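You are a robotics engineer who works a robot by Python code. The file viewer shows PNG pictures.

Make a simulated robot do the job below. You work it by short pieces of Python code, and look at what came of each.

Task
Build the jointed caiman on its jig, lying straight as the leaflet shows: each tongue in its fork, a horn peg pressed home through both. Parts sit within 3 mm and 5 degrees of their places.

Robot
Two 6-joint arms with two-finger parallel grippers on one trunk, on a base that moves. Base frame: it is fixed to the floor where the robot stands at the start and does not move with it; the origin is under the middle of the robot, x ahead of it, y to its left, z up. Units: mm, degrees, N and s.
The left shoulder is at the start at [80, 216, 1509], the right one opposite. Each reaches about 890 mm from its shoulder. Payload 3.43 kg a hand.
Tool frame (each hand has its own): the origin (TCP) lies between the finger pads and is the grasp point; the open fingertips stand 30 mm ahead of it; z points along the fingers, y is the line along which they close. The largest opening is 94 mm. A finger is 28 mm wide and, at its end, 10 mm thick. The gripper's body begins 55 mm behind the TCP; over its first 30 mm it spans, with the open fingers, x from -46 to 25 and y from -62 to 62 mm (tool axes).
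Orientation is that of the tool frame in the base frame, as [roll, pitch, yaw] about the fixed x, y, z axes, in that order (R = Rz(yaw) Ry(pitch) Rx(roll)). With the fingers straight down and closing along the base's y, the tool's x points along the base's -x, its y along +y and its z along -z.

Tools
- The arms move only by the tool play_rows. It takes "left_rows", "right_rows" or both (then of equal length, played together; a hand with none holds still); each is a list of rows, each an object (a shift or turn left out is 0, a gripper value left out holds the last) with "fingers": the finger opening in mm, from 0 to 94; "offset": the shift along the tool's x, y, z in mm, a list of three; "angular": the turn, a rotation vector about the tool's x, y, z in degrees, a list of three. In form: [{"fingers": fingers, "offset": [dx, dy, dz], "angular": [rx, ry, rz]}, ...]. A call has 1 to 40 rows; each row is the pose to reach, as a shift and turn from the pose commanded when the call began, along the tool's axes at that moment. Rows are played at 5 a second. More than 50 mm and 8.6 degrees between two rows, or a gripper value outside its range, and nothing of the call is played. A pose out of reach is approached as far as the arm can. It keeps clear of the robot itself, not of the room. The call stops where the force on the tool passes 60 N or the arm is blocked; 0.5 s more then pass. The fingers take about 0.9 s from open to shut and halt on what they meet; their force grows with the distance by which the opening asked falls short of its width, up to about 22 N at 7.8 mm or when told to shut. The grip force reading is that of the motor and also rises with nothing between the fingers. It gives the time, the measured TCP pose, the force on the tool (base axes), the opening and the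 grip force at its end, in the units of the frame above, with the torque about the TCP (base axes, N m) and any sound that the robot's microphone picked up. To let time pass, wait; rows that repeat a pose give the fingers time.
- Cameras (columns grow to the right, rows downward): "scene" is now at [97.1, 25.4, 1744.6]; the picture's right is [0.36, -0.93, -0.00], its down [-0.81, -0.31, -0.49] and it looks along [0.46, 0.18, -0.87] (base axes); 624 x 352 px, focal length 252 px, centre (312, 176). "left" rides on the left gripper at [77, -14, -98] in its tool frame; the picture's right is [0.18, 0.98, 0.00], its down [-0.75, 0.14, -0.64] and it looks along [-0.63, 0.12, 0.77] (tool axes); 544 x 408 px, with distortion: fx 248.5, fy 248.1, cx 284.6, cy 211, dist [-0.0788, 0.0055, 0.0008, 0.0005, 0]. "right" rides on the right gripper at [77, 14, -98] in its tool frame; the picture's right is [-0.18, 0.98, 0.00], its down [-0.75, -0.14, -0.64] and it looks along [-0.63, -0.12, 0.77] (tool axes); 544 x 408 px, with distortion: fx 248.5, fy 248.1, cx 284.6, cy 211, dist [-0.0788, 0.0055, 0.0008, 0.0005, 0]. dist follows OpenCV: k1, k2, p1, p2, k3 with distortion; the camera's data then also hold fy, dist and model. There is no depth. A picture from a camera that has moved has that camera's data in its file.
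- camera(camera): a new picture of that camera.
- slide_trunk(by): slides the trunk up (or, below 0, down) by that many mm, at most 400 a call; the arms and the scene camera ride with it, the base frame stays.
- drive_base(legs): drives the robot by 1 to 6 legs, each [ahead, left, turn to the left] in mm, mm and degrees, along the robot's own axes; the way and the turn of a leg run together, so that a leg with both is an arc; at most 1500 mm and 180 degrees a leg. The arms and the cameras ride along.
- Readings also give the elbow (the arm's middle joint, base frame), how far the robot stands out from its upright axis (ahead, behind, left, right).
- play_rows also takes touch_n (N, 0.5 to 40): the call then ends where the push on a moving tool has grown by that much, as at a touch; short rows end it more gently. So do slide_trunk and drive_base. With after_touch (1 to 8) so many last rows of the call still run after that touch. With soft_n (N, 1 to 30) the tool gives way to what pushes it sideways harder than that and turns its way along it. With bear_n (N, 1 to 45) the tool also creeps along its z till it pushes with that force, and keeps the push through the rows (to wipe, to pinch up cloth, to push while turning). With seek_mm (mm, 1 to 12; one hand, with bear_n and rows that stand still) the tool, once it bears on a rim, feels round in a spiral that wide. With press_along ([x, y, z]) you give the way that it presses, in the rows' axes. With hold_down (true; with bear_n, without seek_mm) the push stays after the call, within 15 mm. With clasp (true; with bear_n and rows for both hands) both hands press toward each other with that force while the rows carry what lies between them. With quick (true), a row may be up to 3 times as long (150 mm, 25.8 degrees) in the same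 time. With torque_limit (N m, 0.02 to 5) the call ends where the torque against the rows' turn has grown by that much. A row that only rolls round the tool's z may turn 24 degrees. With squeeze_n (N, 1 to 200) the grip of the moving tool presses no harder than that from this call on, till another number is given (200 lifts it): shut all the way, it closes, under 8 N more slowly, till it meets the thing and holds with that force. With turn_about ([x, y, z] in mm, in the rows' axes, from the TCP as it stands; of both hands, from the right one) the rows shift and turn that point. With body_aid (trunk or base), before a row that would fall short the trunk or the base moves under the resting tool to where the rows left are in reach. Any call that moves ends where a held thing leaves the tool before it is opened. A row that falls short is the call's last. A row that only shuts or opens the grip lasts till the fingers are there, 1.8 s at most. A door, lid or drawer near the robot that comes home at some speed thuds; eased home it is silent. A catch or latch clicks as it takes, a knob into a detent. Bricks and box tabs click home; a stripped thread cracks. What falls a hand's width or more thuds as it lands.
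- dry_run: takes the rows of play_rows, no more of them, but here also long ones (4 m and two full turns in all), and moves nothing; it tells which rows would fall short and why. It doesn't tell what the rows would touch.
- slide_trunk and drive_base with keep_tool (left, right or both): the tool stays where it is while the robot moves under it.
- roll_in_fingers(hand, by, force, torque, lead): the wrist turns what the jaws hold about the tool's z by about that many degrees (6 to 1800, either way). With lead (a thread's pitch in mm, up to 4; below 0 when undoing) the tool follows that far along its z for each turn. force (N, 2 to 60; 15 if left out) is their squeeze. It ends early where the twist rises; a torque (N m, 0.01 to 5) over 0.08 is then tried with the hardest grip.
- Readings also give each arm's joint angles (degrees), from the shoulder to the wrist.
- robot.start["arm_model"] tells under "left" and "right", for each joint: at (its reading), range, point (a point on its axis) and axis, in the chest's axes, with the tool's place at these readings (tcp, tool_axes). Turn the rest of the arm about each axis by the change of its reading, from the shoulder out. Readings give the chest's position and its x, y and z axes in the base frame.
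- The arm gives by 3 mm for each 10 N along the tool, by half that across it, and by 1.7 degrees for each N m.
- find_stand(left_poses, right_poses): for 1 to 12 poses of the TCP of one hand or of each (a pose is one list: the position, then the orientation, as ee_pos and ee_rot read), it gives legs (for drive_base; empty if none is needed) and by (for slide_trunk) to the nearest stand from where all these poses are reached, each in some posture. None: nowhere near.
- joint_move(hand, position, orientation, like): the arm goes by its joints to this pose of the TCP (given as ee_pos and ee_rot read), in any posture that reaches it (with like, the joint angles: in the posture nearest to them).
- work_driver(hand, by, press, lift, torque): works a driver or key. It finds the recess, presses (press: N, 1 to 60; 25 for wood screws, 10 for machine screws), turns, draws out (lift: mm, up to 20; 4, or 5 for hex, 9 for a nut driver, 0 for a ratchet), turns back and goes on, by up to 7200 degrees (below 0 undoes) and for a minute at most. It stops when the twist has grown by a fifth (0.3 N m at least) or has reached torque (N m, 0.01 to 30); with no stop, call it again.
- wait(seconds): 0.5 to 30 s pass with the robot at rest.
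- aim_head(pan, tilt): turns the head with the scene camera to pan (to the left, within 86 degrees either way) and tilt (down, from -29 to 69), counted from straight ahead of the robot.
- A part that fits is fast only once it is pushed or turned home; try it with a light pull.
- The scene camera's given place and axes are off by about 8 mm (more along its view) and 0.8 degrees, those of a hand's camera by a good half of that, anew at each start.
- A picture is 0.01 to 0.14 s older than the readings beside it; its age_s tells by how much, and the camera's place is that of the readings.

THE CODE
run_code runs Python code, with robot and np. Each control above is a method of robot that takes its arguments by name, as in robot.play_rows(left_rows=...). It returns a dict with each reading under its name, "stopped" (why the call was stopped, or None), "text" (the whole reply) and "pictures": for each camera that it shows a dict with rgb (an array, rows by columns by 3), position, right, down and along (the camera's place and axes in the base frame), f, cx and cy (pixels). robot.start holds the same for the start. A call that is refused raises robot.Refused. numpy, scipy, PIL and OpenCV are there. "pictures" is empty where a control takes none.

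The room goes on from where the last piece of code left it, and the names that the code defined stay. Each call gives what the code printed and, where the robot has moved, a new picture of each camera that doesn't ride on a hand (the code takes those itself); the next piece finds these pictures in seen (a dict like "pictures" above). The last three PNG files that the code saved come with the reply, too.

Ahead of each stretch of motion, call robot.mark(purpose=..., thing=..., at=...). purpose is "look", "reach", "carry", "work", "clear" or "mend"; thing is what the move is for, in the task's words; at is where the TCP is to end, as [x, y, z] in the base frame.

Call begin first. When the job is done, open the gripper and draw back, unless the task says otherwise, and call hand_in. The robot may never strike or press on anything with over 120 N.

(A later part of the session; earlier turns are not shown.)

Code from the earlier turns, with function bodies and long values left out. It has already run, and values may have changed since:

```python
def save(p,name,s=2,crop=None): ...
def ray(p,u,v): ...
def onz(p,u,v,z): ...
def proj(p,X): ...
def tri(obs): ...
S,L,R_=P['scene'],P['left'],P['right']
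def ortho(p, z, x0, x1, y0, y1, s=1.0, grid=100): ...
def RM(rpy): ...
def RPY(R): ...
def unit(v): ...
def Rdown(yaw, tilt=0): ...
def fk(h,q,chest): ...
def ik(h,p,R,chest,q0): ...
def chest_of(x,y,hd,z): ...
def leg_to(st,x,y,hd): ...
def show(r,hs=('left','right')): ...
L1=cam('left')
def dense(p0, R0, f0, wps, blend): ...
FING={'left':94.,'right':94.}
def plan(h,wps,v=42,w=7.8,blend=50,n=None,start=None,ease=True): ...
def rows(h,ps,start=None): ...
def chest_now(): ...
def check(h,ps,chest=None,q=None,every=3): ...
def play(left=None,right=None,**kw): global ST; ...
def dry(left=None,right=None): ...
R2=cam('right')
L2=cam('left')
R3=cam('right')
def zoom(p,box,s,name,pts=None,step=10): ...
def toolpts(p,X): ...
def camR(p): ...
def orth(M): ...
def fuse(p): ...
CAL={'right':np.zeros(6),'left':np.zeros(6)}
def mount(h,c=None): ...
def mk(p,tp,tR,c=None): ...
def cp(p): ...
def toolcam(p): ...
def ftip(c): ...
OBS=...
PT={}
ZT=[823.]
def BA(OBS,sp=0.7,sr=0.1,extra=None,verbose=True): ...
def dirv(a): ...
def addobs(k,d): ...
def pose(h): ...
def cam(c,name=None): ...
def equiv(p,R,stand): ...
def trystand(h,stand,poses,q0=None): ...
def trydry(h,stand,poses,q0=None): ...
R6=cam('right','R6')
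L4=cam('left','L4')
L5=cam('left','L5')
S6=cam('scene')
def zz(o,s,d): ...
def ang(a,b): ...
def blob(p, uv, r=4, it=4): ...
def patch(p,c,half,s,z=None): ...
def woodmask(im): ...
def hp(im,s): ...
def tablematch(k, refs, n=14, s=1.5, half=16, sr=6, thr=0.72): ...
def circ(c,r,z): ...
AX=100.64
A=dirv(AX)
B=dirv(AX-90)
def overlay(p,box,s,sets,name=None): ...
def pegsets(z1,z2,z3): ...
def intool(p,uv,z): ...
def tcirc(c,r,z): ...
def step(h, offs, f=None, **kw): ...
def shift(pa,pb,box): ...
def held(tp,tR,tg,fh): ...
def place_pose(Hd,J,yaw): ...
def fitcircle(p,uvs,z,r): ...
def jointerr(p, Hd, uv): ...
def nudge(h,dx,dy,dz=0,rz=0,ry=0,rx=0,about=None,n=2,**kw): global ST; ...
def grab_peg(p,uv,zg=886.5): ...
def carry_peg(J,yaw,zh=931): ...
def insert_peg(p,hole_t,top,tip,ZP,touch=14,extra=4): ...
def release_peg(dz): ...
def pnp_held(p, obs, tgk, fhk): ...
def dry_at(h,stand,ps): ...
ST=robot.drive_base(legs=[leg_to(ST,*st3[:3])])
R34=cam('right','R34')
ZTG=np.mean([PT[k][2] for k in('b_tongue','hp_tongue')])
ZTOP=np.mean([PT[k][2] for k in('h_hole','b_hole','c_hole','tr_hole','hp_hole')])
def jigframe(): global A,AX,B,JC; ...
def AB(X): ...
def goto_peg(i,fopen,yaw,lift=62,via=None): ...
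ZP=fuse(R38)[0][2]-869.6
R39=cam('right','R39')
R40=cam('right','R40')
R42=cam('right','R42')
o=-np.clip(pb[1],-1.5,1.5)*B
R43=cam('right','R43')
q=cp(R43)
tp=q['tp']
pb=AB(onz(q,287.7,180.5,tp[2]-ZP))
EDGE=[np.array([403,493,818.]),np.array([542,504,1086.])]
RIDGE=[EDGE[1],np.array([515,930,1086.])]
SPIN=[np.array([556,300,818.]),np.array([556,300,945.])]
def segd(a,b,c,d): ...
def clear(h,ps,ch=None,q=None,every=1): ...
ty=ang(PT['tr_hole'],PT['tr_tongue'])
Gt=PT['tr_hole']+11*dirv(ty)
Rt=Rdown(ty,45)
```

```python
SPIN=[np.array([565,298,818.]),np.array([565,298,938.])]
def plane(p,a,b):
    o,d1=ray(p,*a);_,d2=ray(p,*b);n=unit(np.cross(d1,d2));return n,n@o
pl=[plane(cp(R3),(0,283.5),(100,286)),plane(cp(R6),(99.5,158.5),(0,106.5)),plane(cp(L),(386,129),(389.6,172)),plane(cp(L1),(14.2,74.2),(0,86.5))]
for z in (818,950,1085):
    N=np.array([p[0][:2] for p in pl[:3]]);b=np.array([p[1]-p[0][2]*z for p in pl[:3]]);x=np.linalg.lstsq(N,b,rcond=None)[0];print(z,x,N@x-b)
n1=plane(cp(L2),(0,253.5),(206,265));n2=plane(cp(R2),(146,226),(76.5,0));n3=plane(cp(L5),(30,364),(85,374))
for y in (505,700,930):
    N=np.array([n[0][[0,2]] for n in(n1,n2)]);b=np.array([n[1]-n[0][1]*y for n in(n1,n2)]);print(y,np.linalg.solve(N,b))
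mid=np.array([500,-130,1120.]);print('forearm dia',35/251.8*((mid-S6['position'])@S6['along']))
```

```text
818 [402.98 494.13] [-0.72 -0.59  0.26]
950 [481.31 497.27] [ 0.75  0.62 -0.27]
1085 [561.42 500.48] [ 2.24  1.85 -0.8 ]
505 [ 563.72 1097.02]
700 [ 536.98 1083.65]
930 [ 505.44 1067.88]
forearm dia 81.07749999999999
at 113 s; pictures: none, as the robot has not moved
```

```python
EDGE=[np.array([403,494,818.]),np.array([565,501,1092.])];RIDGE=[EDGE[1],np.array([525,930,1088.])]
ty=89.2;Gt=PT['tr_hole']+9.5*dirv(ty);Gt[2]=852.5;Rt=Rdown(ty,53)
st4=(102,115,57,1270)
clear('right',[((670,480,925),Rdown(115,48),0),(Gt+[0,-75,45],Rt,0),(Gt,Rt,0),(Gt+[0,0,20],Rt,0),(Gt+[0,-80,40],Rt,0),(Gt+[5,-220,70],Rt,0)],chest_of(*st4),[0,20,0,90,20,-90,120])
print('place');Rpl=Rdown(AX+180,53);J4=JC+203.3*A;Tp=J4+67*A;Tp[2]=852.5
stp=st4[:3]+(1505,)
clear('right',[(Tp+[30,30,60],Rpl,0),(Tp+31*A+[0,0,8],Rpl,0),(Tp,Rpl,0)],chest_of(*stp),[-30,20,0,60,0,-100,0])
# before the drive
pm,Rm=equiv(np.array([675,470,1085.]),Rdown(140,40),st4[:3]+(ST['chest position'][2],));print(pm,RPY(Rm))
p0,R0=pose('right')
FING['right']=26
pr=plan('right',[(p0+[0,0,45],None,26),((540,120,990),Rdown(200,14),45),(pm,Rm,58)],v=42,blend=[25,90])
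clear('right',pr,every=3);dry(right=pr)
```

```text
0 [670. 480. 925.] q [  23.   26.    0.   90.   48. -100.  115.] err 0.0 elbow [484. 172. 960.] leaflet 188/118/124 spindle 45
1 [664. 649. 898.] q [  6.  31.   0.  72.  34. -62. 138.] err 0.0 elbow [464. 237. 980.] leaflet 67/109/68 spindle 27
2 [664. 724. 852.] q [  1.  46.   0.  38.  39. -44. 128.] err 0.0 elbow [ 486.  301. 1044.] leaflet 37/167/102 spindle 72
3 [664. 724. 872.] q [  1.  45.   0.  44.  37. -47. 132.] err 0.0 elbow [ 484.  297. 1039.] leaflet 34/148/88 spindle 69
4 [664. 644. 892.] q [  6.  31.   0.  73.  34. -62. 137.] err 0.0 elbow [462. 233. 977.] leaflet 71/108/72 spindle 23
5 [669. 504. 922.] q [ 18.  17.   0. 101.  39. -80. 136.] err 0.0 elbow [434. 152. 933.] leaflet 153/77/110 spindle 28
place
0 [376. 325. 912.] q [ -30.   25.    0.   35.  -12. -115.  -13.] err 31.4 elbow [ 335.  252. 1193.] leaflet 99/82/76 spindle 135
1 [340. 325. 860.] q [ -35.   23.    0.   35.   -7. -110.   -8.] err 0.0 elbow [ 319.  237. 1185.] leaflet 122/82/97 spindle 170
2 [346. 295. 852.] q [ -35.   16.    0.   44.   -8. -112.   -8.] err 0.0 elbow [ 322.  199. 1167.] leaflet 118/107/104 spindle 167
[ 755.26   76.58 1085.  ] [180. -40. 103.]
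0 [373. 144. 897.] q [ -32.  -20.    0.  121.   -0. -101.  -48.] err 0.0 elbow [ 178. -107. 1078.] leaflet 350/310/305 spindle 196
3 [404. 140. 943.] q [ -26.  -14.    0.  124.   -0. -113.  -40.] err 0.0 elbow [ 195.  -76. 1071.] leaflet 344/328/310 spindle 176
4 [419. 137. 948.] q [ -24.  -12.    0.  123.   -1. -115.  -35.] err 2.7 elbow [ 203.  -65. 1070.] leaflet 340/331/311 spindle 167
5 [435. 135. 953.] q [ -21.  -11.    0.  122.   -1. -115.  -30.] err 10.3 elbow [ 208.  -58. 1069.] leaflet 339/324/312 spindle 160
6 [450. 133. 959.] q [ -18.   -9.    0.  121.   -1. -115.  -26.] err 17.4 elbow [ 215.  -51. 1068.] leaflet 339/314/313 spindle 154
7 [466. 131. 964.] q [ -16.   -8.    0.  120.   -0. -115.  -20.] err 24.6 elbow [ 223.  -44. 1068.] leaflet 338/305/315 spindle 148
8 [481. 128. 969.] q [ -14.   -6.    0.  119.   -0. -115.  -15.] err 31.3 elbow [ 232.  -38. 1068.] leaflet 339/297/317 spindle 144
9 [497. 126. 975.] q [ -12.   -4.    0.  117.    0. -115.   -9.] err 38.0 elbow [ 242.  -31. 1068.] leaflet 340/290/320 spindle 140
10 [512. 124. 981.] q [ -10.   -2.    0.  115.    1. -115.   -4.] err 44.4 elbow [ 253.  -26. 1068.] leaflet 342/285/323 spindle 137
11 [527. 121. 987.] q [  -8.    0.    0.  114.    1. -115.    2.] err 50.1 elbow [ 265.  -20. 1070.] leaflet 345/283/326 spindle 136
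12 [543. 118. 993.] q [  -6.    2.    0.  112.    3. -115.    8.] err 55.6 elbow [ 278.  -16. 1071.] leaflet 350/283/330 spindle 136
13 [ 559.  115. 1000.] q [  -2.    5.    0.  109.    6. -115.   14.] err 60.6 elbow [ 293.  -12. 1074.] leaflet 362/288/334 spindle 136
14 [ 575.  112. 1006.] q [   1.    7.    0.  107.   10. -115.   20.] err 64.2 elbow [ 309.  -10. 1077.] leaflet 376/295/338 spindle 138
15 [ 593.  109. 1013.] q [   4.   10.    0.  103.   15. -115.   27.] err 66.5 elbow [ 328.  -10. 1082.] leaflet 393/306/344 spindle 142
16 [ 609.  106. 1020.] q [   6.   13.    0.  100.   19. -115.   34.] err 66.9 elbow [ 345.  -10. 1087.] leaflet 411/319/349 spindle 147
17 [ 625.  103. 1028.] q [   9.   16.    0.   97.   23. -115.   40.] err 65.7 elbow [ 363.  -12. 1093.] leaflet 428/334/354 spindle 154
18 [ 641.  100. 1035.] q [  11.   19.    0.   94.   27. -115.   47.] err 62.7 elbow [ 381.  -14. 1100.] leaflet 444/352/360 spindle 162
19 [ 657.   96. 1042.] q [  13.   21.    0.   90.   31. -115.   54.] err 57.9 elbow [ 397.  -18. 1108.] leaflet 457/370/366 spindle 171
20 [ 675.   93. 1049.] q [  15.   24.    0.   87.   34. -115.   61.] err 51.1 elbow [ 414.  -22. 1117.] leaflet 470/391/373 spindle 182
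21 [ 691.   90. 1056.] q [  17.   27.    0.   84.   37. -115.   68.] err 43.2 elbow [ 429.  -26. 1126.] leaflet 481/412/380 spindle 194
22 [ 707.   86. 1064.] q [  18.   29.    0.   81.   39. -115.   74.] err 34.1 elbow [ 442.  -31. 1135.] leaflet 490/432/387 spindle 207
23 [ 723.   83. 1071.] q [  19.   32.    0.   79.   41. -115.   81.] err 24.0 elbow [ 454.  -35. 1144.] leaflet 498/452/395 spindle 220
24 [ 739.   80. 1078.] q [  20.   34.    0.   77.   43. -115.   87.] err 12.9 elbow [ 465.  -40. 1152.] leaflet 505/466/404 spindle 235
25 [ 752.   77. 1084.] q [  21.   36.    0.   75.   43. -115.   92.] err 3.6 elbow [ 473.  -43. 1159.] leaflet 510/469/411 spindle 247
26 [ 755.   77. 1085.] q [  21.   36.    0.   75.   44. -115.   93.] err 1.2 elbow [ 475.  -44. 1161.] leaflet 511/469/413 spindle 250
DRY: right hand would fall short: row 6, 7, 8, 9, 10, 11, 12, 13, 14, 15, 16, 17, 18, 19, 20, 21, 22, 23, 24, 25, 26, 27 (row 6: joint 5 at its end (1 is at the shoulder); short by 18.0 mm and 8.0 degrees; another posture of the arm reaches the last pose; with body_aid the robot looks for a place from which the rows are in reach)
at 113 s; pictures: scene
```

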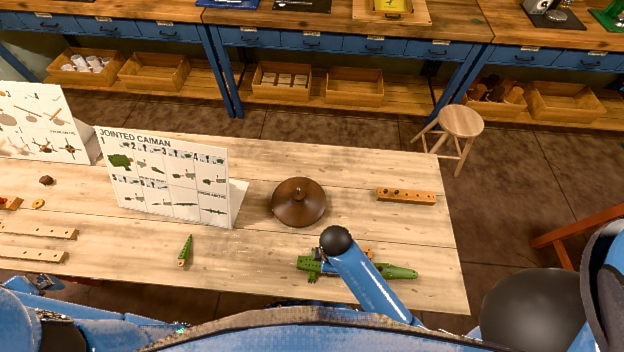

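```python
pm,Rm=equiv(np.array([690,440,1035.]),Rdown(143,36),st4[:3]+(ST['chest position'][2],));print(pm,RPY(Rm))
pr=plan('right',[(p0+[0,0,45],None,26),((570,100,938),Rdown(190,0),40),((700,60,975),Rdown(130,10),50),(pm,Rm,58)],v=42,blend=[25,90,60])
clear('right',pr,every=3);dry(right=pr)
stU=st4[:3]+(1432,);chU=chest_of(*stU)
pre=np.array([672,640,895.]);s0=(np.array([690,440,1035.]),Rdown(143,36))
p2=plan('right',[(pre+[0,0,162],Rt,58)],start=s0)
clear('right',p2,chU,[20,30,0,70,40,-100,90],every=2)
for dz in (0,50,100,162):
    clear('right',[(pre+[0,0,162-dz],Rt,0)],chest_of(*(st4[:3]+(1432-dz,))),[0,30,0,70,40,-70,130])
```

```text
[ 749.19   43.59 1035.  ] [180. -36. 106.]
0 [373. 144. 897.] q [ -32.  -20.    0.  121.   -0. -101.  -48.] err 0.0 elbow [ 178. -107. 1078.] leaflet 350/310/305 spindle 196
3 [408. 136. 933.] q [ -25.  -16.    0.  124.   -0. -108.  -40.] err 0.0 elbow [ 186.  -83. 1073.] leaflet 353/334/312 spindle 175
6 [459. 125. 934.] q [ -16.  -11.    0.  120.   -0. -110.  -26.] err 0.0 elbow [ 206.  -56. 1069.] leaflet 350/320/320 spindle 153
9 [509. 114. 936.] q [  -9.   -5.    0.  115.   -0. -110.   -9.] err 0.0 elbow [ 236.  -35. 1068.] leaflet 351/303/333 spindle 143
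12 [555. 102. 941.] q [  -4.    1.    0.  110.    0. -110.    8.] err 0.0 elbow [ 270.  -21. 1070.] leaflet 359/302/346 spindle 146
15 [609.  88. 950.] q [   3.    9.    0.  101.    2. -112.   26.] err 0.0 elbow [ 322.  -10. 1080.] leaflet 384/328/368 spindle 164
18 [659.  73. 964.] q [   8.   17.    0.   92.    6. -113.   45.] err 0.0 elbow [ 372.   -8. 1097.] leaflet 420/372/397 spindle 190
21 [701.  59. 984.] q [  13.   25.    0.   83.   13. -114.   64.] err 0.0 elbow [ 417.  -16. 1119.] leaflet 457/427/422 spindle 218
24 [ 738.   47. 1022.] q [  21.   33.    0.   74.   31. -114.   78.] err 0.0 elbow [ 458.  -43. 1146.] leaflet 508/486/439 spindle 245
26 [ 749.   44. 1035.] q [  23.   34.    0.   71.   37. -114.   83.] err 0.0 elbow [ 467.  -52. 1154.] leaflet 520/497/444 spindle 255
DRY: every row is in reach
0 [ 689.  447. 1036.] q [  23.   34.    0.   71.   38. -112.   85.] err 0.0 elbow [ 521.  194. 1153.] leaflet 205/137/95 spindle 158
2 [ 686.  490. 1040.] q [  21.   33.    0.   72.   41. -103.   96.] err 0.0 elbow [ 511.  199. 1149.] leaflet 187/97/80 spindle 179
4 [ 681.  540. 1046.] q [ 17.  32.   0.  74.  42. -90. 109.] err 0.0 elbow [ 497.  207. 1143.] leaflet 159/52/75 spindle 175
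6 [ 676.  590. 1052.] q [ 12.  31.   0.  74.  40. -77. 122.] err 0.0 elbow [ 481.  217. 1140.] leaflet 124/29/71 spindle 173
8 [ 673.  634. 1056.] q [  8.  31.   0.  73.  35. -64. 135.] err 0.0 elbow [ 468.  230. 1141.] leaflet 88/19/63 spindle 174
9 [ 672.  640. 1057.] q [  7.  31.   0.  73.  35. -63. 136.] err 0.0 elbow [ 467.  233. 1141.] leaflet 83/17/61 spindle 175
0 [ 672.  640. 1057.] q [  7.  31.   0.  73.  35. -63. 136.] err 0.0 elbow [ 467.  233. 1141.] leaflet 83/17/61 spindle 175
0 [ 672.  640. 1007.] q [  7.  31.   0.  73.  35. -63. 136.] err 0.0 elbow [ 467.  233. 1091.] leaflet 59/32/54 spindle 126
0 [672. 640. 957.] q [  7.  31.   0.  73.  35. -63. 136.] err 0.0 elbow [ 467.  233. 1041.] leaflet 55/71/56 spindle 78
0 [672. 640. 895.] q [  7.  31.   0.  73.  35. -63. 136.] err 0.0 elbow [467. 233. 979.] leaflet 78/110/78 spindle 21
at 113 s; pictures: scene
```

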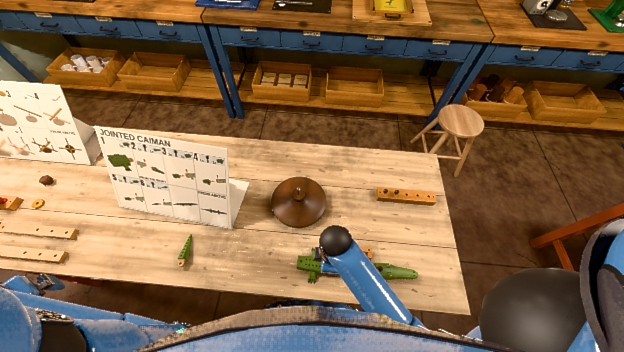

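```python
p0,R0=pose('right')
robot.mark(purpose="clear",thing="horn peg",at=list(p0+[0,0,45]))
play(right=[(p0,R0,26)])
robot.mark(purpose="reach",thing="caiman's tail root",at=list(pm))
p0,R0=pose('right')
pr=plan('right',[(p0+[0,0,45],None,26),((570,100,938),Rdown(190,0),40),((700,60,975),Rdown(130,10),50),(pm,Rm,58)],v=42,blend=[25,90,60])
play(right=pr)
R44=cam('right','R44');S7=cam('scene');save(R44,'a.png',2.5);zoom(S7,(285,235,430,305),9,'b.png');
```

```text
t 113.4 stopped: None base [84.0, 137.9, 20.0] chest z 1431.7
right [373.6, 143.6, 887.1] [-180.0, -0.3, -79.4] F [-0.6, 0.4, -0.3] T [-0.01, 0.0, -0.02] open 25.8 grip 0.0 q [-32.6, -19.8, 0.0, 118.7, -0.2, -99.1, -48.1] elbow [181.5, -105.7, 1080.0]
>> right joints allow a turn about the tool's z of: [220.0, -120.0]
t 119.2 stopped: None base [84.0, 137.9, 20.0] chest z 1431.7
right [749.0, 43.5, 1033.7] [-179.9, -36.2, 106.0] F [-0.4, 0.5, 0.0] T [-0.01, 0.0, 0.03] open 57.9 grip 0.1 q [23.4, 34.2, 0.0, 70.8, 37.2, -113.6, 83.2] elbow [468.3, -52.8, 1155.1]
>> right joints allow a turn about the tool's z of: [80.0, -250.0]
at 119 s; pictures: scene, a.png, b.png
```

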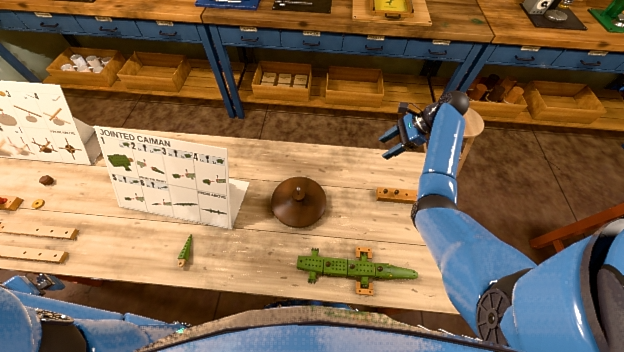

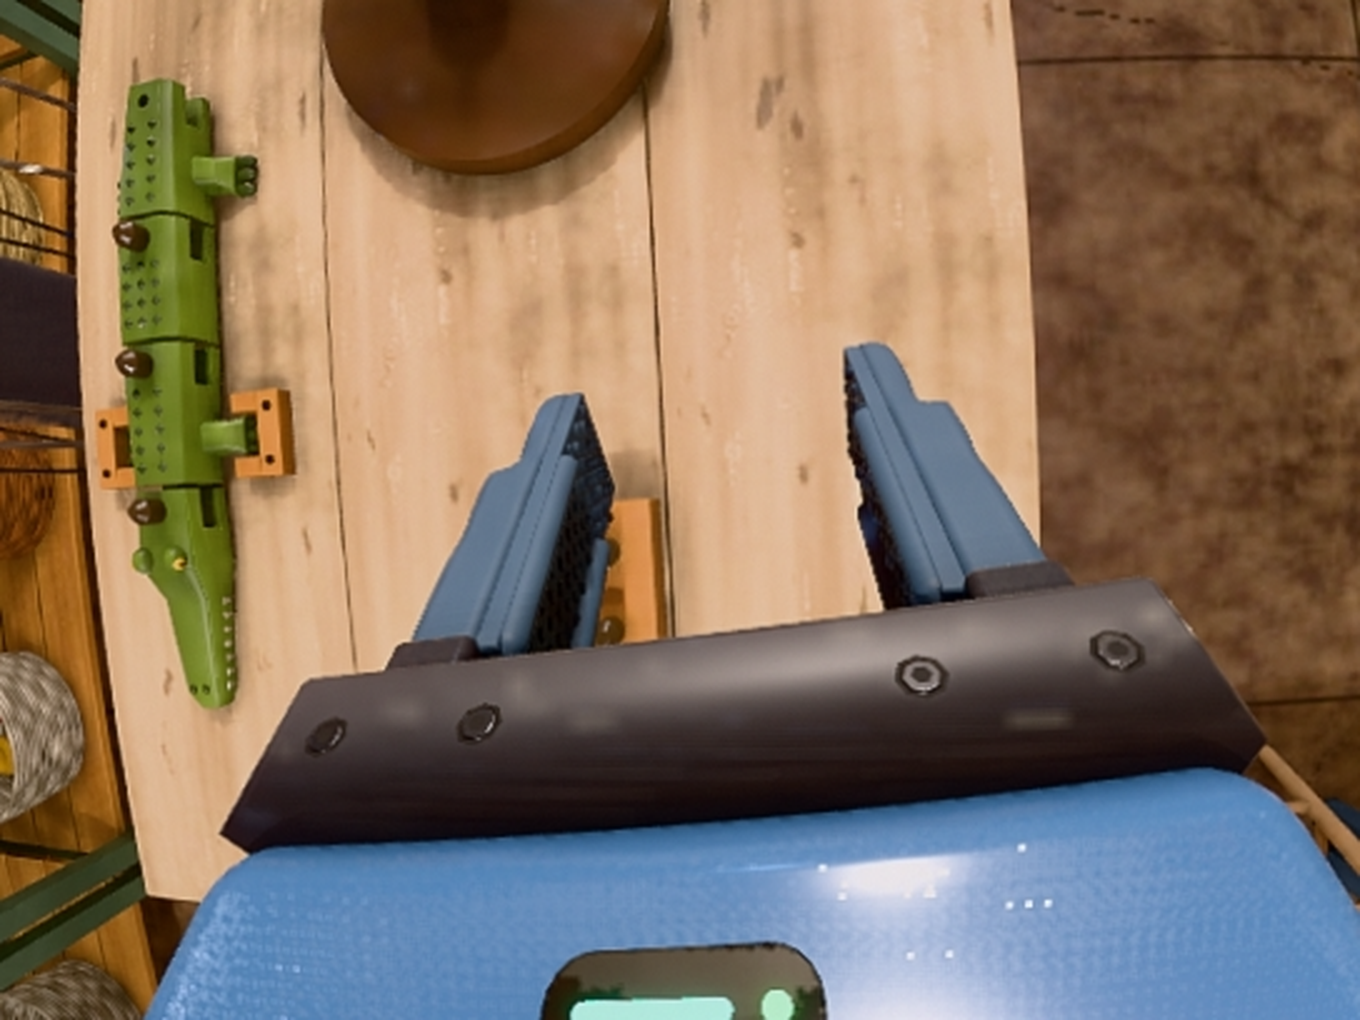

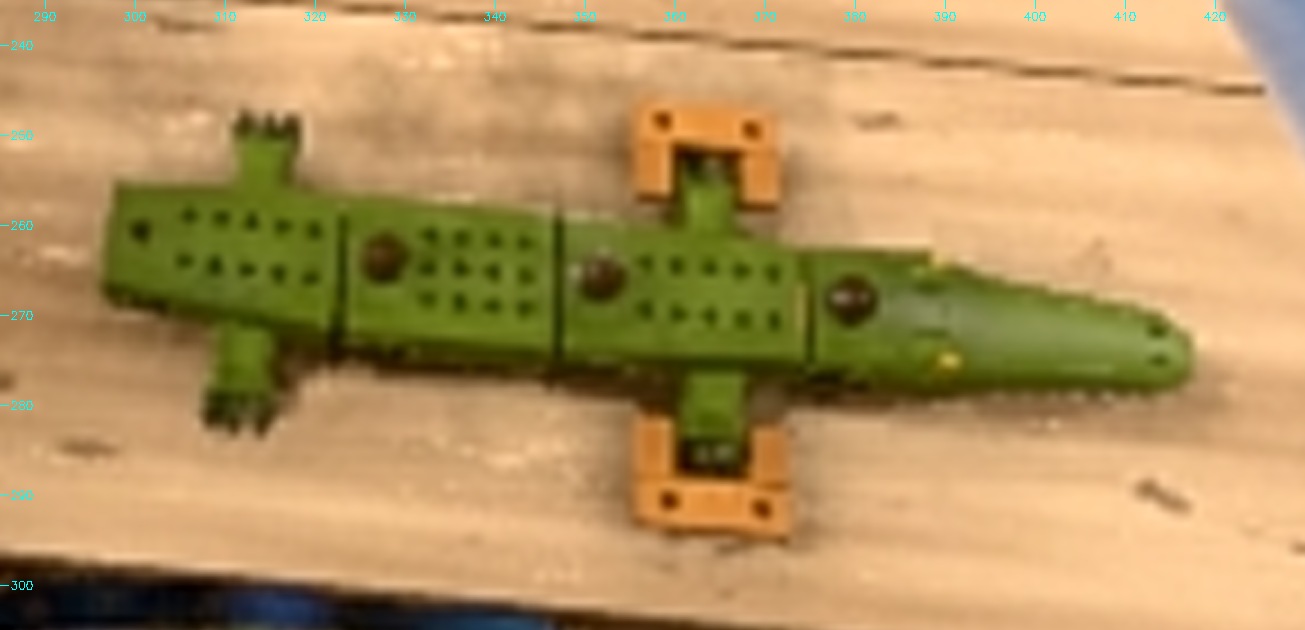

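```python
addobs('R44',{'j_fl':blob(R44,(106.3,162),3),'j_fr':blob(R44,(108,183.3),3),'j_nl':blob(R44,(41.3,169),3),'j_nr':blob(R44,(42.3,189),3)})
tablematch('R44',['R7','R25','R31'],thr=.93,n=8)
D=BA(OBS,verbose=False);print(np.abs(D['R44'][2]).max(),CAL['right']);jigframe()
q=cp(R44);zn=(PT['h_nL'][2]+PT['h_nR'][2])/2;print(zn)
zoom(R44,(35,170,115,295),9,'a.png');zoom(R44,(35,25,115,165),8,'b.png')
print('J4',AB(onz(q,*blob(R44,(56.8,40),3),ZTOP)),'nostrils',AB(onz(q,77,275,zn)),AB(onz(q,81.8,275.6,zn)))
# scene picture, shifted onto the jig's screws
js=[onz(S7,*uv,830.4) for uv in ((358.5,248.4),(368.5,249.4),(359.3,290.6),(369.6,291.5))];sh=JC-np.mean(js,0);print(sh,ang((js[2]+js[3])/2,(js[0]+js[1])/2))
pa=ang(onz(S7,425,245.1,818),onz(S7,310,235.8,818));print('plank',pa)
for n,uv,z in (('J4',(300.6,260.7),ZTOP),('p3',(327.6,263.6),864),('p2',(351.9,265.9),864),('p1',(379.7,268.3),864),('nostr',(413.7,273.3),zn)): print(n,AB(onz(S7,*uv,z)+sh))
```

```text
R7 [557. 138.] d [-0.4  0.4] ncc 0.99
   R7 [609. 158.] d [-0.4  0.4] ncc 0.96
   R25 [557. 142.] d [-0.4  0.3] ncc 0.98
   R25 [728. 262.] d [0.2 1.7] ncc 0.96
   R25 [744. 235.] d [0.5 1.1] ncc 0.97
   R25 [558. 116.] d [-0.4  0.2] ncc 0.96
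   R31 [727. 265.] d [-0.2  0.7] ncc 0.99
   R31 [777. 214.] d [-0.   0.6] ncc 0.99
   R31 [744. 236.] d [-0.2  0.6] ncc 0.99
   R31 [743. 203.] d [-0.2  0.5] ncc 0.94
0.18610107358512096 [-4.38 -3.41  1.09  0.33  0.36 -0.09]
jig centre [395.4   29.13 830.4 ] axis 100.61601305796978
834.8403498746835
J4 [201.6    2.61] nostrils [-154.83   -6.18] [-155.64    3.16]
[  1.52 -21.44  -0.  ] 10.032336394928697
plank 100.17849833622614
J4 [203.31   5.8 ]
p3 [118.11   0.57]
p2 [42.92 -0.71]
p1 [-42.28  -1.46]
nostr [-155.28   -2.07]
at 119 s; pictures: a.png, b.png
```

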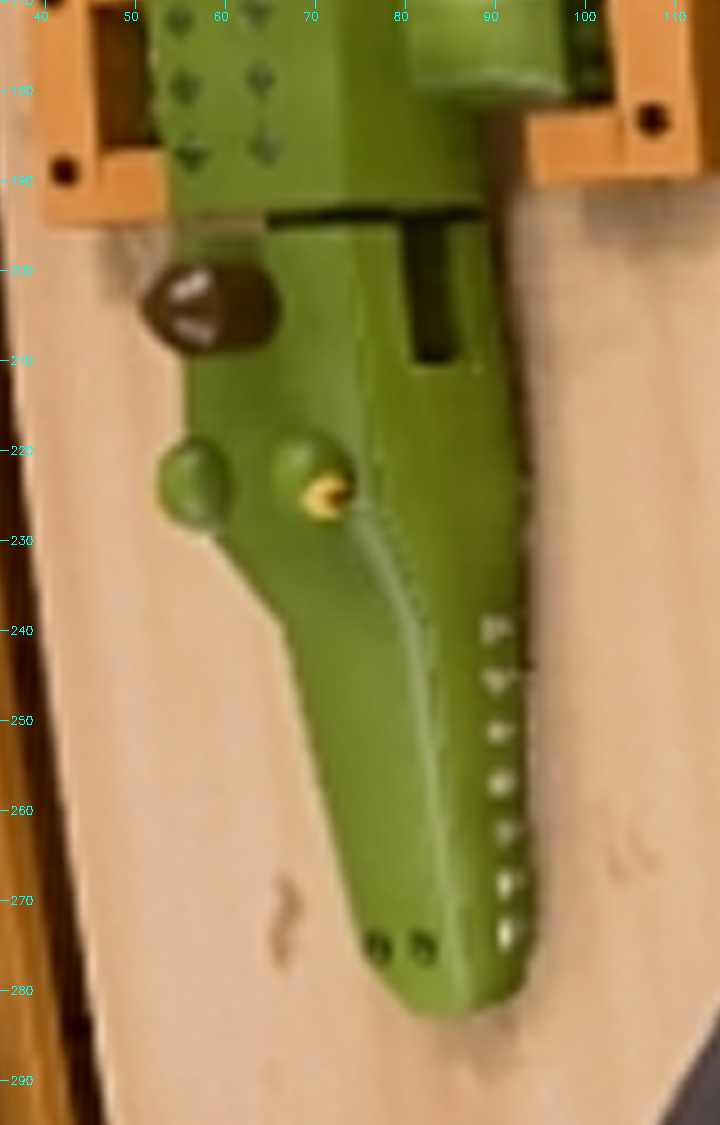

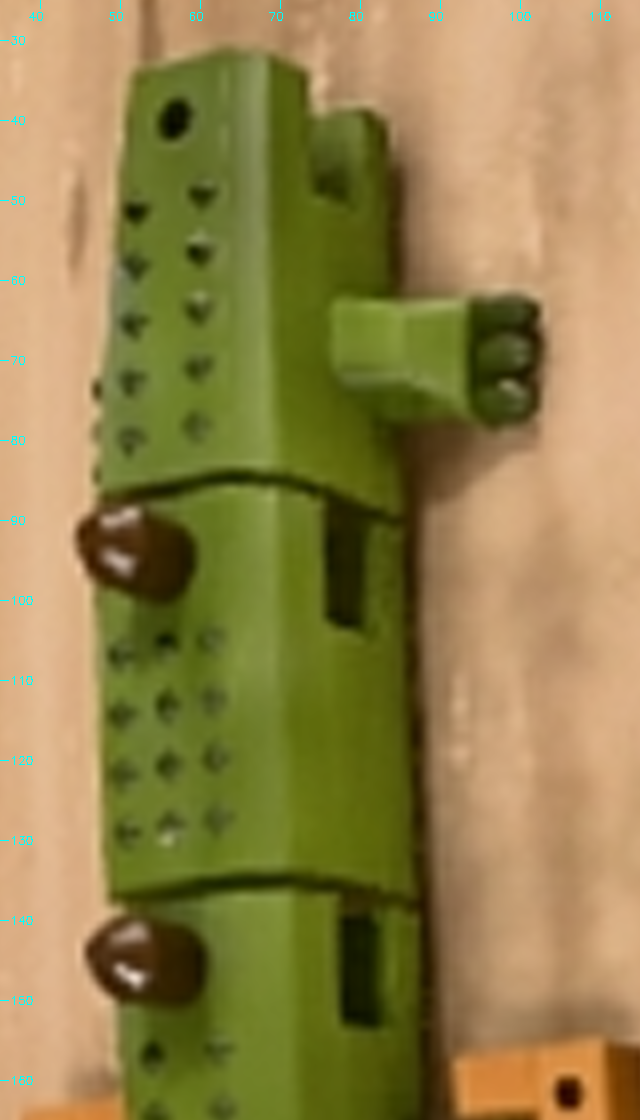

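```python
robot.mark(purpose="reach",thing="caiman's tail root",at=[690,440,1035])
ST=robot.drive_base(legs=[leg_to(ST,*st4[:3])]);show(ST);print(ST['stands out'])
pre=np.array([675,652,910.]);DZ=ST['chest position'][2]-1272
p2=plan('right',[(pre+[0,0,DZ],Rt,58)])
clear('right',p2,every=3);dry(right=p2)
x,y,hd=ST['robot x, y, heading']
for dz in (40,80,120,DZ): clear('right',[(pre+[0,0,DZ-dz],Rt,0)],chest_of(x,y,hd,ST['chest position'][2]-dz),[0,30,0,70,40,-70,130])
clear('right',[(Gt,Rt,0)],chest_of(x,y,hd,1272),[0,30,0,70,40,-70,130])
```

```text
t 121.3 stopped: None base [101.7, 111.8, 56.8] chest z 1431.1
left [-271.6, 590.4, 1064.0] [169.8, 21.0, -78.9] F [-0.4, 1.2, 0.0] T [-0.02, -0.04, 0.02] open 94.2 grip 0.1 q [72.4, -0.7, 0.0, 132.4, 0.5, -108.5, -25.9] elbow [-55.2, 324.0, 1069.9]
right [688.5, 439.3, 1033.5] [-179.9, -36.0, 143.0] F [-0.1, 0.7, 0.4] T [0.01, 0.03, -0.03] open 57.9 grip 0.1 q [23.3, 34.3, 0.0, 70.7, 37.1, -113.6, 83.2] elbow [524.0, 194.1, 1154.7]
[641.0, 413.0, 630.0, 492.0]
0 [ 688.  447. 1035.] q [  23.   34.    0.   71.   38. -112.   85.] err 0.0 elbow [ 520.  193. 1153.] leaflet 205/137/94 spindle 156
3 [ 683.  519. 1047.] q [ 19.  33.   0.  72.  42. -97. 103.] err 0.0 elbow [ 506.  205. 1149.] leaflet 173/72/76 spindle 178
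6 [ 678.  599. 1060.] q [ 12.  33.   0.  73.  40. -77. 123.] err 0.0 elbow [ 486.  224. 1147.] leaflet 124/32/73 spindle 175
9 [ 675.  652. 1069.] q [  6.  34.   0.  70.  34. -63. 137.] err 0.0 elbow [ 472.  243. 1151.] leaflet 87/24/67 spindle 179
DRY: every row is in reach
0 [ 675.  652. 1029.] q [  6.  34.   0.  70.  34. -62. 137.] err 0.0 elbow [ 473.  242. 1112.] leaflet 63/24/62 spindle 145
0 [675. 652. 989.] q [  6.  34.   0.  70.  34. -62. 137.] err 0.0 elbow [ 473.  242. 1072.] leaflet 50/47/56 spindle 107
0 [675. 652. 949.] q [  6.  34.   0.  70.  34. -62. 137.] err 0.0 elbow [ 473.  242. 1032.] leaflet 52/80/58 spindle 69
0 [675. 652. 910.] q [  6.  34.   0.  70.  34. -62. 137.] err 0.0 elbow [473. 242. 993.] leaflet 68/114/71 spindle 33
0 [664. 724. 852.] q [  1.  47.   0.  35.  41. -42. 126.] err 0.0 elbow [ 489.  303. 1054.] leaflet 36/167/102 spindle 79
at 121 s; pictures: scene
```

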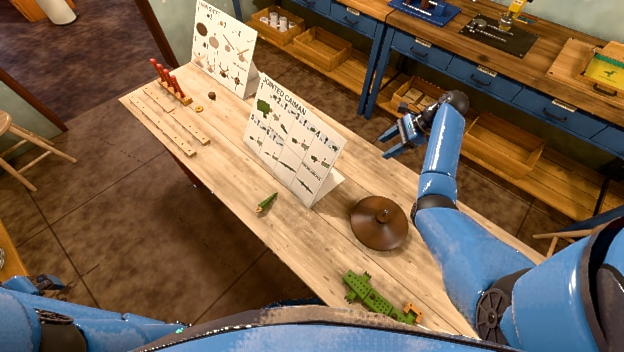

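```python
robot.mark(purpose="reach",thing="caiman's tail root",at=list(pre))
play(right=p2)
R45=cam('right','R45');L6=cam('left');save(R45,'a.png',2);save(L6,'b.png',2)
print(onz(cp(L4),455,272,880),onz(cp(L4),540,205,880))
```

```text
t 123.7 stopped: None base [101.6, 111.8, 56.7] chest z 1431.1
right [676.3, 653.3, 1069.4] [-179.8, -53.0, 89.1] F [0.1, 0.3, 0.5] T [-0.01, -0.02, -0.04] open 57.9 grip 0.1 q [6.0, 33.8, 0.0, 70.0, 34.2, -62.5, 137.1] elbow [471.6, 242.5, 1151.2]
>> right joints allow a turn about the tool's z of: [30.0, -310.0]
[-984.82 1808.26  880.  ] [-689.13 1115.03  880.  ]
at 124 s; pictures: scene, a.png, b.png
```

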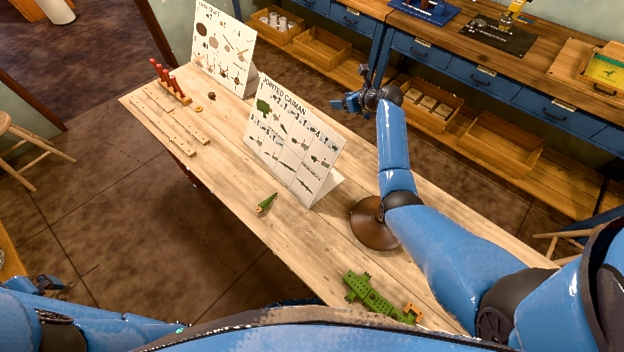

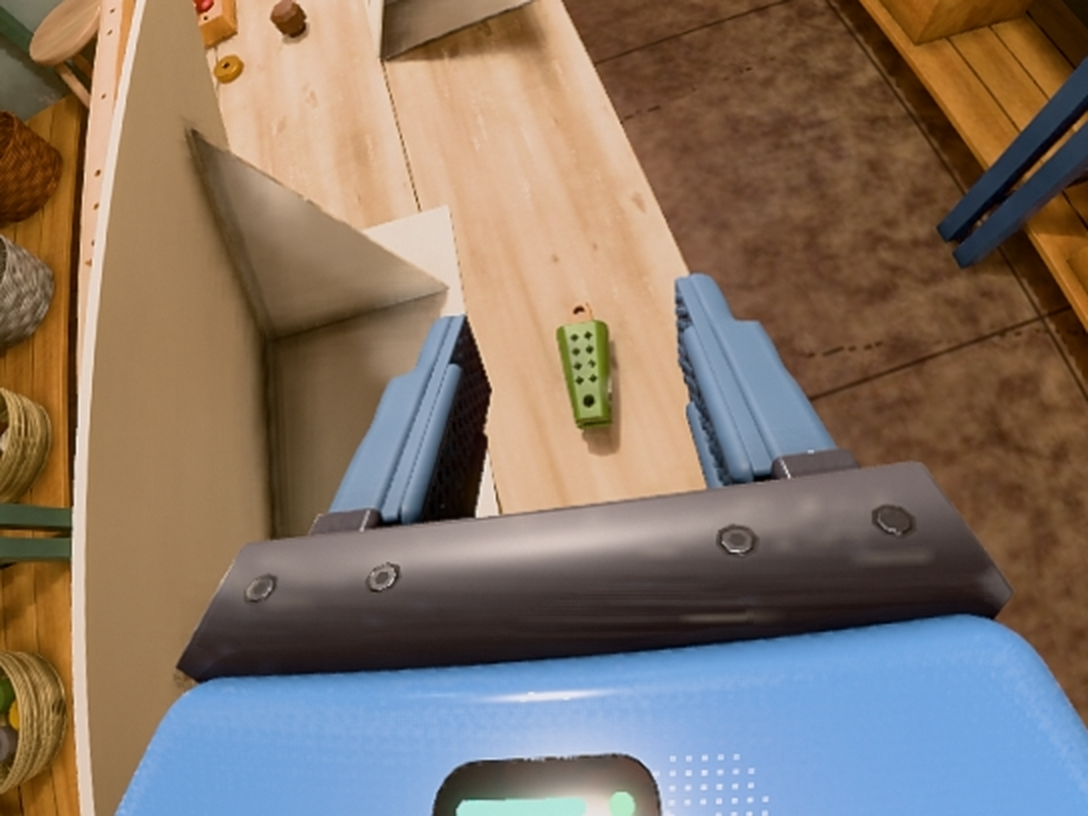

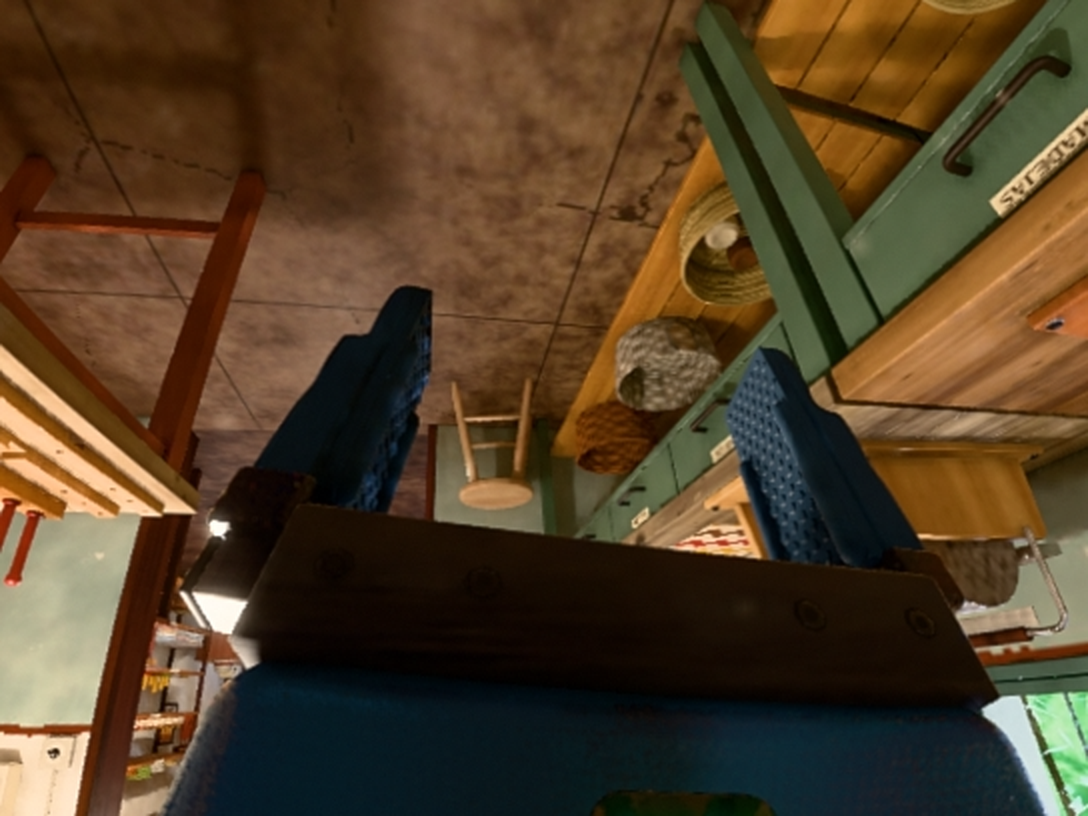

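```python
q=cp(L6);print(ST['left_ee_pos'],'leg foot',onz(q,352,3,0),onz(q,341,27,0))
for z in (820,880,930): print(z,onz(q,416,186,z),onz(q,543,75,z),onz(q,420,199,z),onz(q,543,105,z))
```

```text
[-270.6, 591.4, 1065.3] leg foot [-732.75  730.41    0.  ] [-745.61  825.11    0.  ]
820 [-747.35  805.3   820.  ] [-683.79  498.94  820.  ] [-819.4   850.23  820.  ] [-761.28  527.45  820.  ]
880 [-640.89  743.74  880.  ] [-590.02  498.54  880.  ] [-698.56  779.71  880.  ] [-652.04  521.36  880.  ]
930 [-552.17  692.45  930.  ] [-511.87  498.2   930.  ] [-597.86  720.94  930.  ] [-561.    516.28  930.  ]
at 124 s; pictures: none, as the robot has not moved
```

```python
ST=robot.slide_trunk(by=-159);show(ST,['right'])
R46=cam('right','R46');save(R46,'a.png',2.5)
zoom(R46,(240,70,330,190),10,'b.png',proj(cp(R46),[PT[k] for k in PT if k.startswith('tr_')]));zoom(R45,(268,145,318,222),14,'c.png');
```

```text
t 126.2 stopped: None base [101.6, 111.8, 56.7] chest z 1272.9
right [674.9, 652.5, 909.9] [-179.9, -53.2, 89.1] F [0.0, 0.9, 0.8] T [0.01, -0.01, 0.02] open 57.9 grip 0.2 q [6.1, 33.9, 0.0, 70.0, 34.3, -62.5, 137.0] elbow [474.1, 243.0, 993.2]
at 126 s; pictures: scene, a.png, b.png, c.png
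```

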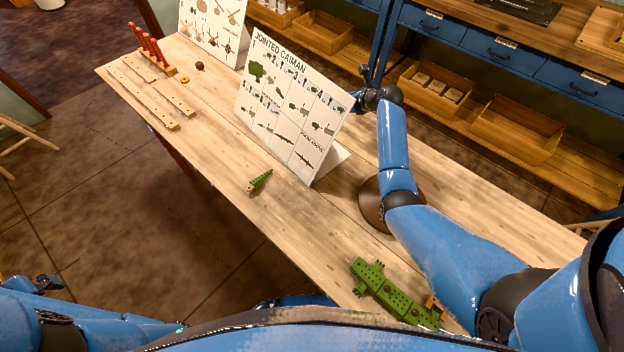

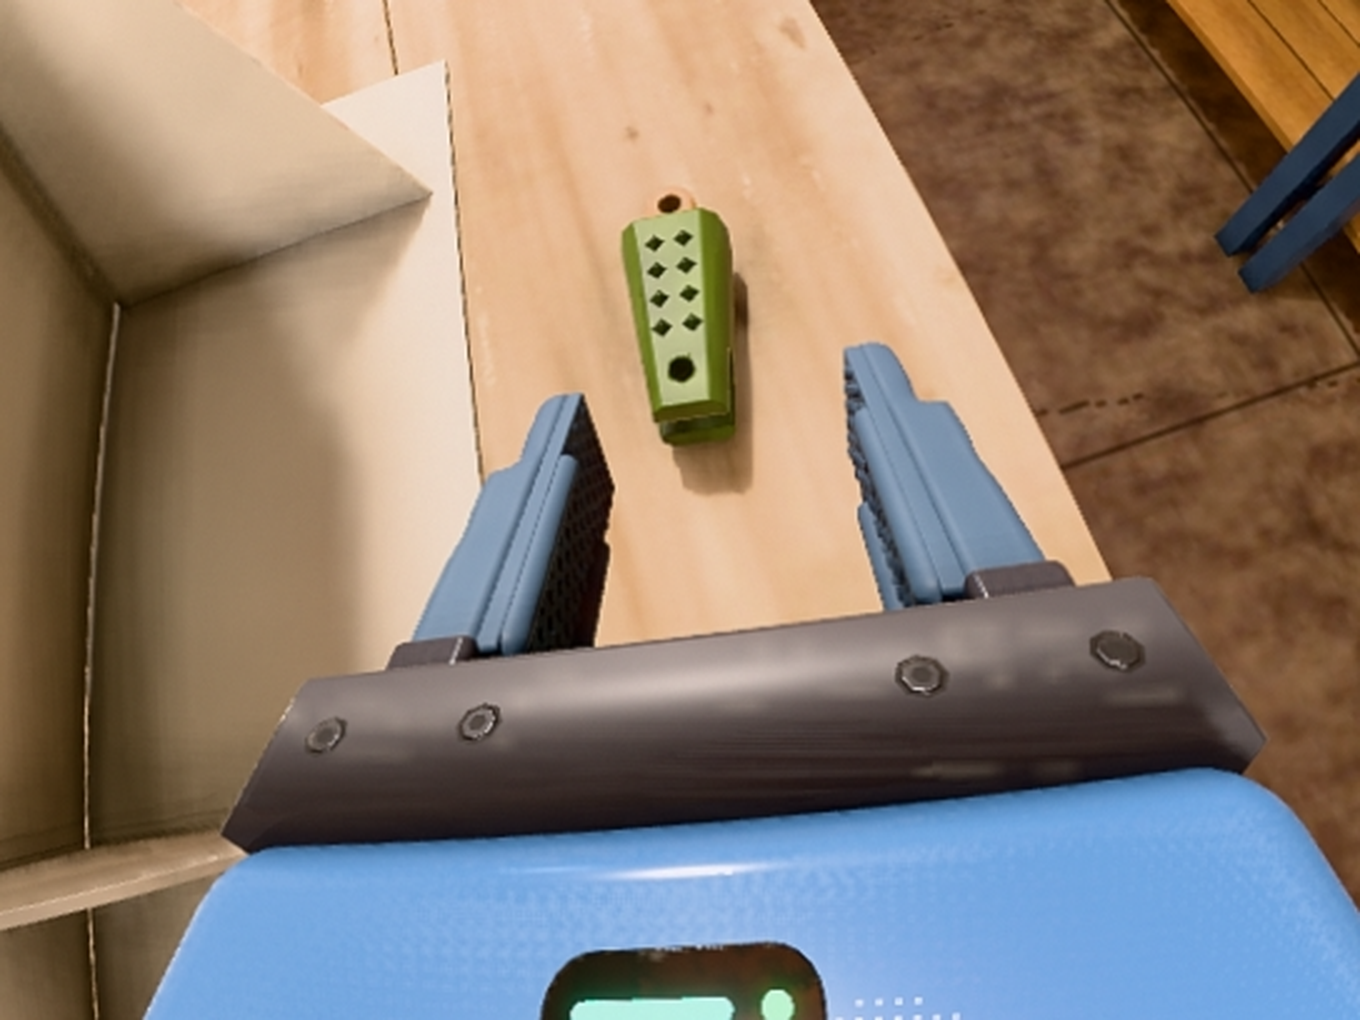

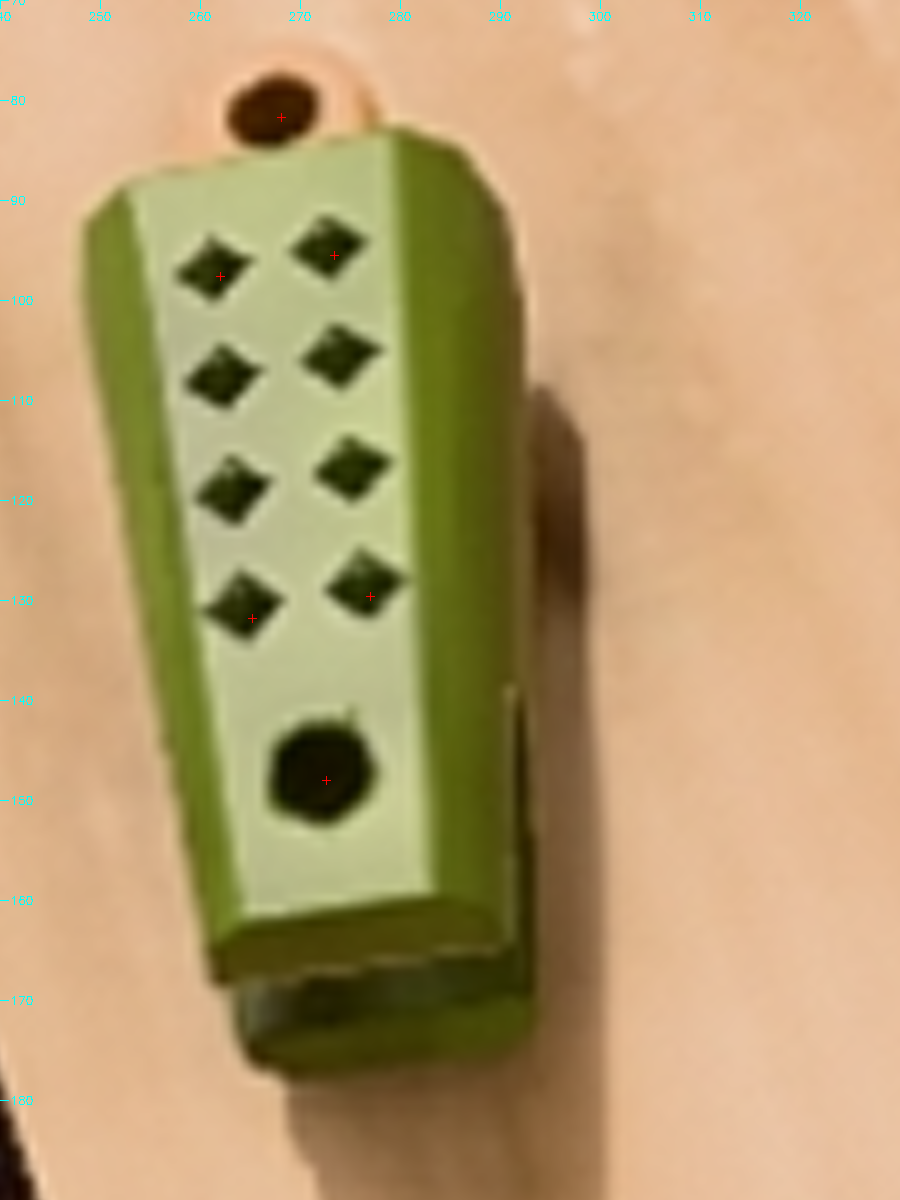

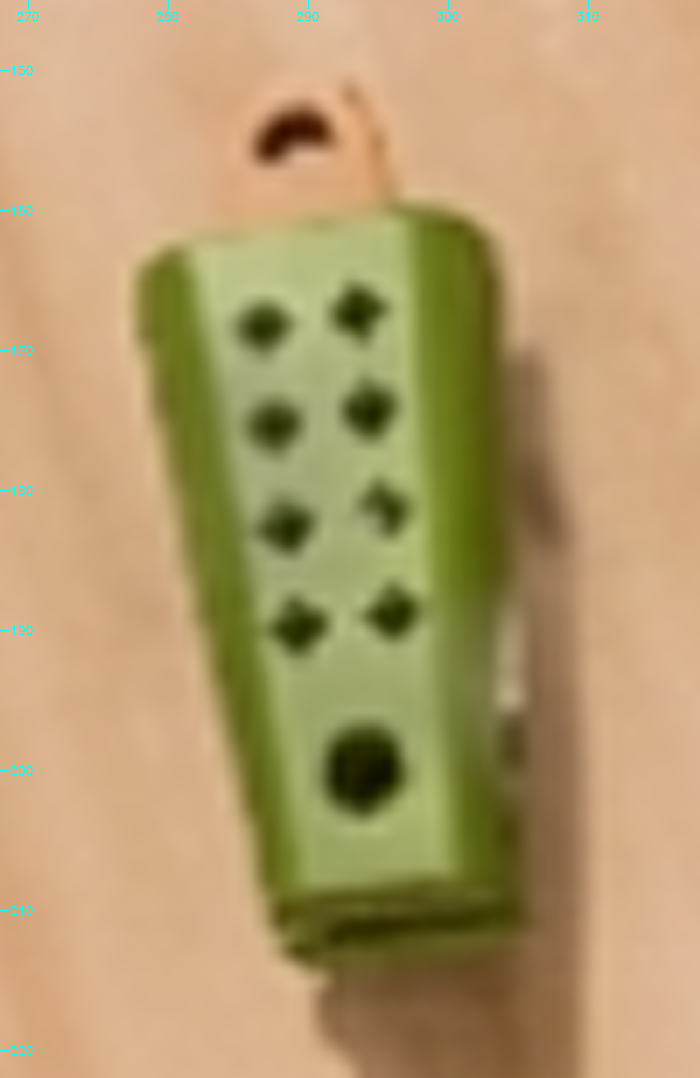

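```python
addobs('R46',zz((240,70),10,{'tr_tongue':(274,111),'tr_s1':(214,270),'tr_s2':(329,247),'tr_s3':(244,607),'tr_s4':(366,584),'tr_hole':(322,773)}))
addobs('R45',zz((268,145),14,{'tr_s1':(264,325),'tr_s2':(358,311),'tr_s3':(298,626),'tr_s4':(394,613),'tr_hole':(364,769)}))
OBS['tr_tongue'].pop('R3',None)
D=BA(OBS,verbose=False);print(CAL['right'],ZT,np.abs(D['R46'][2]).max())
for k in PT:
    if k.startswith('tr_'): print(k,PT[k])
PT['tr_tongue']=onz(cp(R46),*OBS['tr_tongue']['R46'],ZTG);ty=ang(PT['tr_hole'],PT['tr_tongue']);print(PT['tr_tongue'],ty,np.linalg.norm((PT['tr_tongue']-PT['tr_hole'])[:2]))
Gt=PT['tr_hole']+9*dirv(ty);Gt[2]=852.5;Rt=Rdown(ty,53)
pr=plan('right',[(Gt-40*Rt[:,2],Rt,56),(Gt,Rt,54)],v=20,blend=15)
clear('right',pr,every=2);dry(right=pr)
robot.mark(purpose="reach",thing="caiman's tail root",at=list(Gt))
play(right=pr+[(Gt,Rt,0)])
R47=cam('right','R47');print(fuse(R47)[0],Gt);save(R47,'a.png',2.5);zoom(R47,(230,60,340,230),7,'b.png');
```

```text
[-4.33 -3.39  0.97  0.33  0.35 -0.09] [np.float64(818.2099696108135)] 0.19449971772880303
tr_hole [663.54 714.52 852.24]
tr_tongue [664.82 790.48 839.22]
tr_s1 [659.46 764.11 851.31]
tr_s2 [669.4  764.07 851.14]
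tr_s3 [658.92 730.26 852.43]
tr_s4 [668.79 730.17 852.32]
[664.86 789.83 839.92] 89.00149953325896 75.3239932429497
0 [675. 656. 907.] q [  6.  34.   0.  69.  34. -61. 137.] err 0.0 elbow [473. 245. 995.] leaflet 67/117/72 spindle 35
2 [667. 680. 887.] q [  3.  37.   0.  60.  35. -56. 135.] err 0.0 elbow [ 473.  260. 1006.] leaflet 56/135/76 spindle 43
4 [663. 709. 864.] q [  1.  42.   0.  46.  37. -47. 131.] err 0.0 elbow [ 480.  285. 1030.] leaflet 44/156/91 spindle 61
6 [664. 724. 852.] q [  1.  47.   0.  35.  40. -42. 126.] err 0.0 elbow [ 488.  303. 1054.] leaflet 36/167/102 spindle 79
DRY: every row is in reach
t 129.6 stopped: None base [101.6, 111.8, 56.7] chest z 1272.9
right [662.6, 725.4, 851.8] [180.0, -52.6, 89.1] F [-0.5, -1.2, 1.9] T [0.0, 0.03, 0.03] open 34.8 grip 21.7 q [0.6, 47.1, 0.0, 35.6, 40.0, -42.2, 126.9] elbow [488.7, 299.3, 1052.3]
>> right joints allow a turn about the tool's z of: [40.0, -300.0]
[663.16 725.21 851.83] [663.7  723.52 852.5 ]
at 130 s; pictures: scene, a.png, b.png
```

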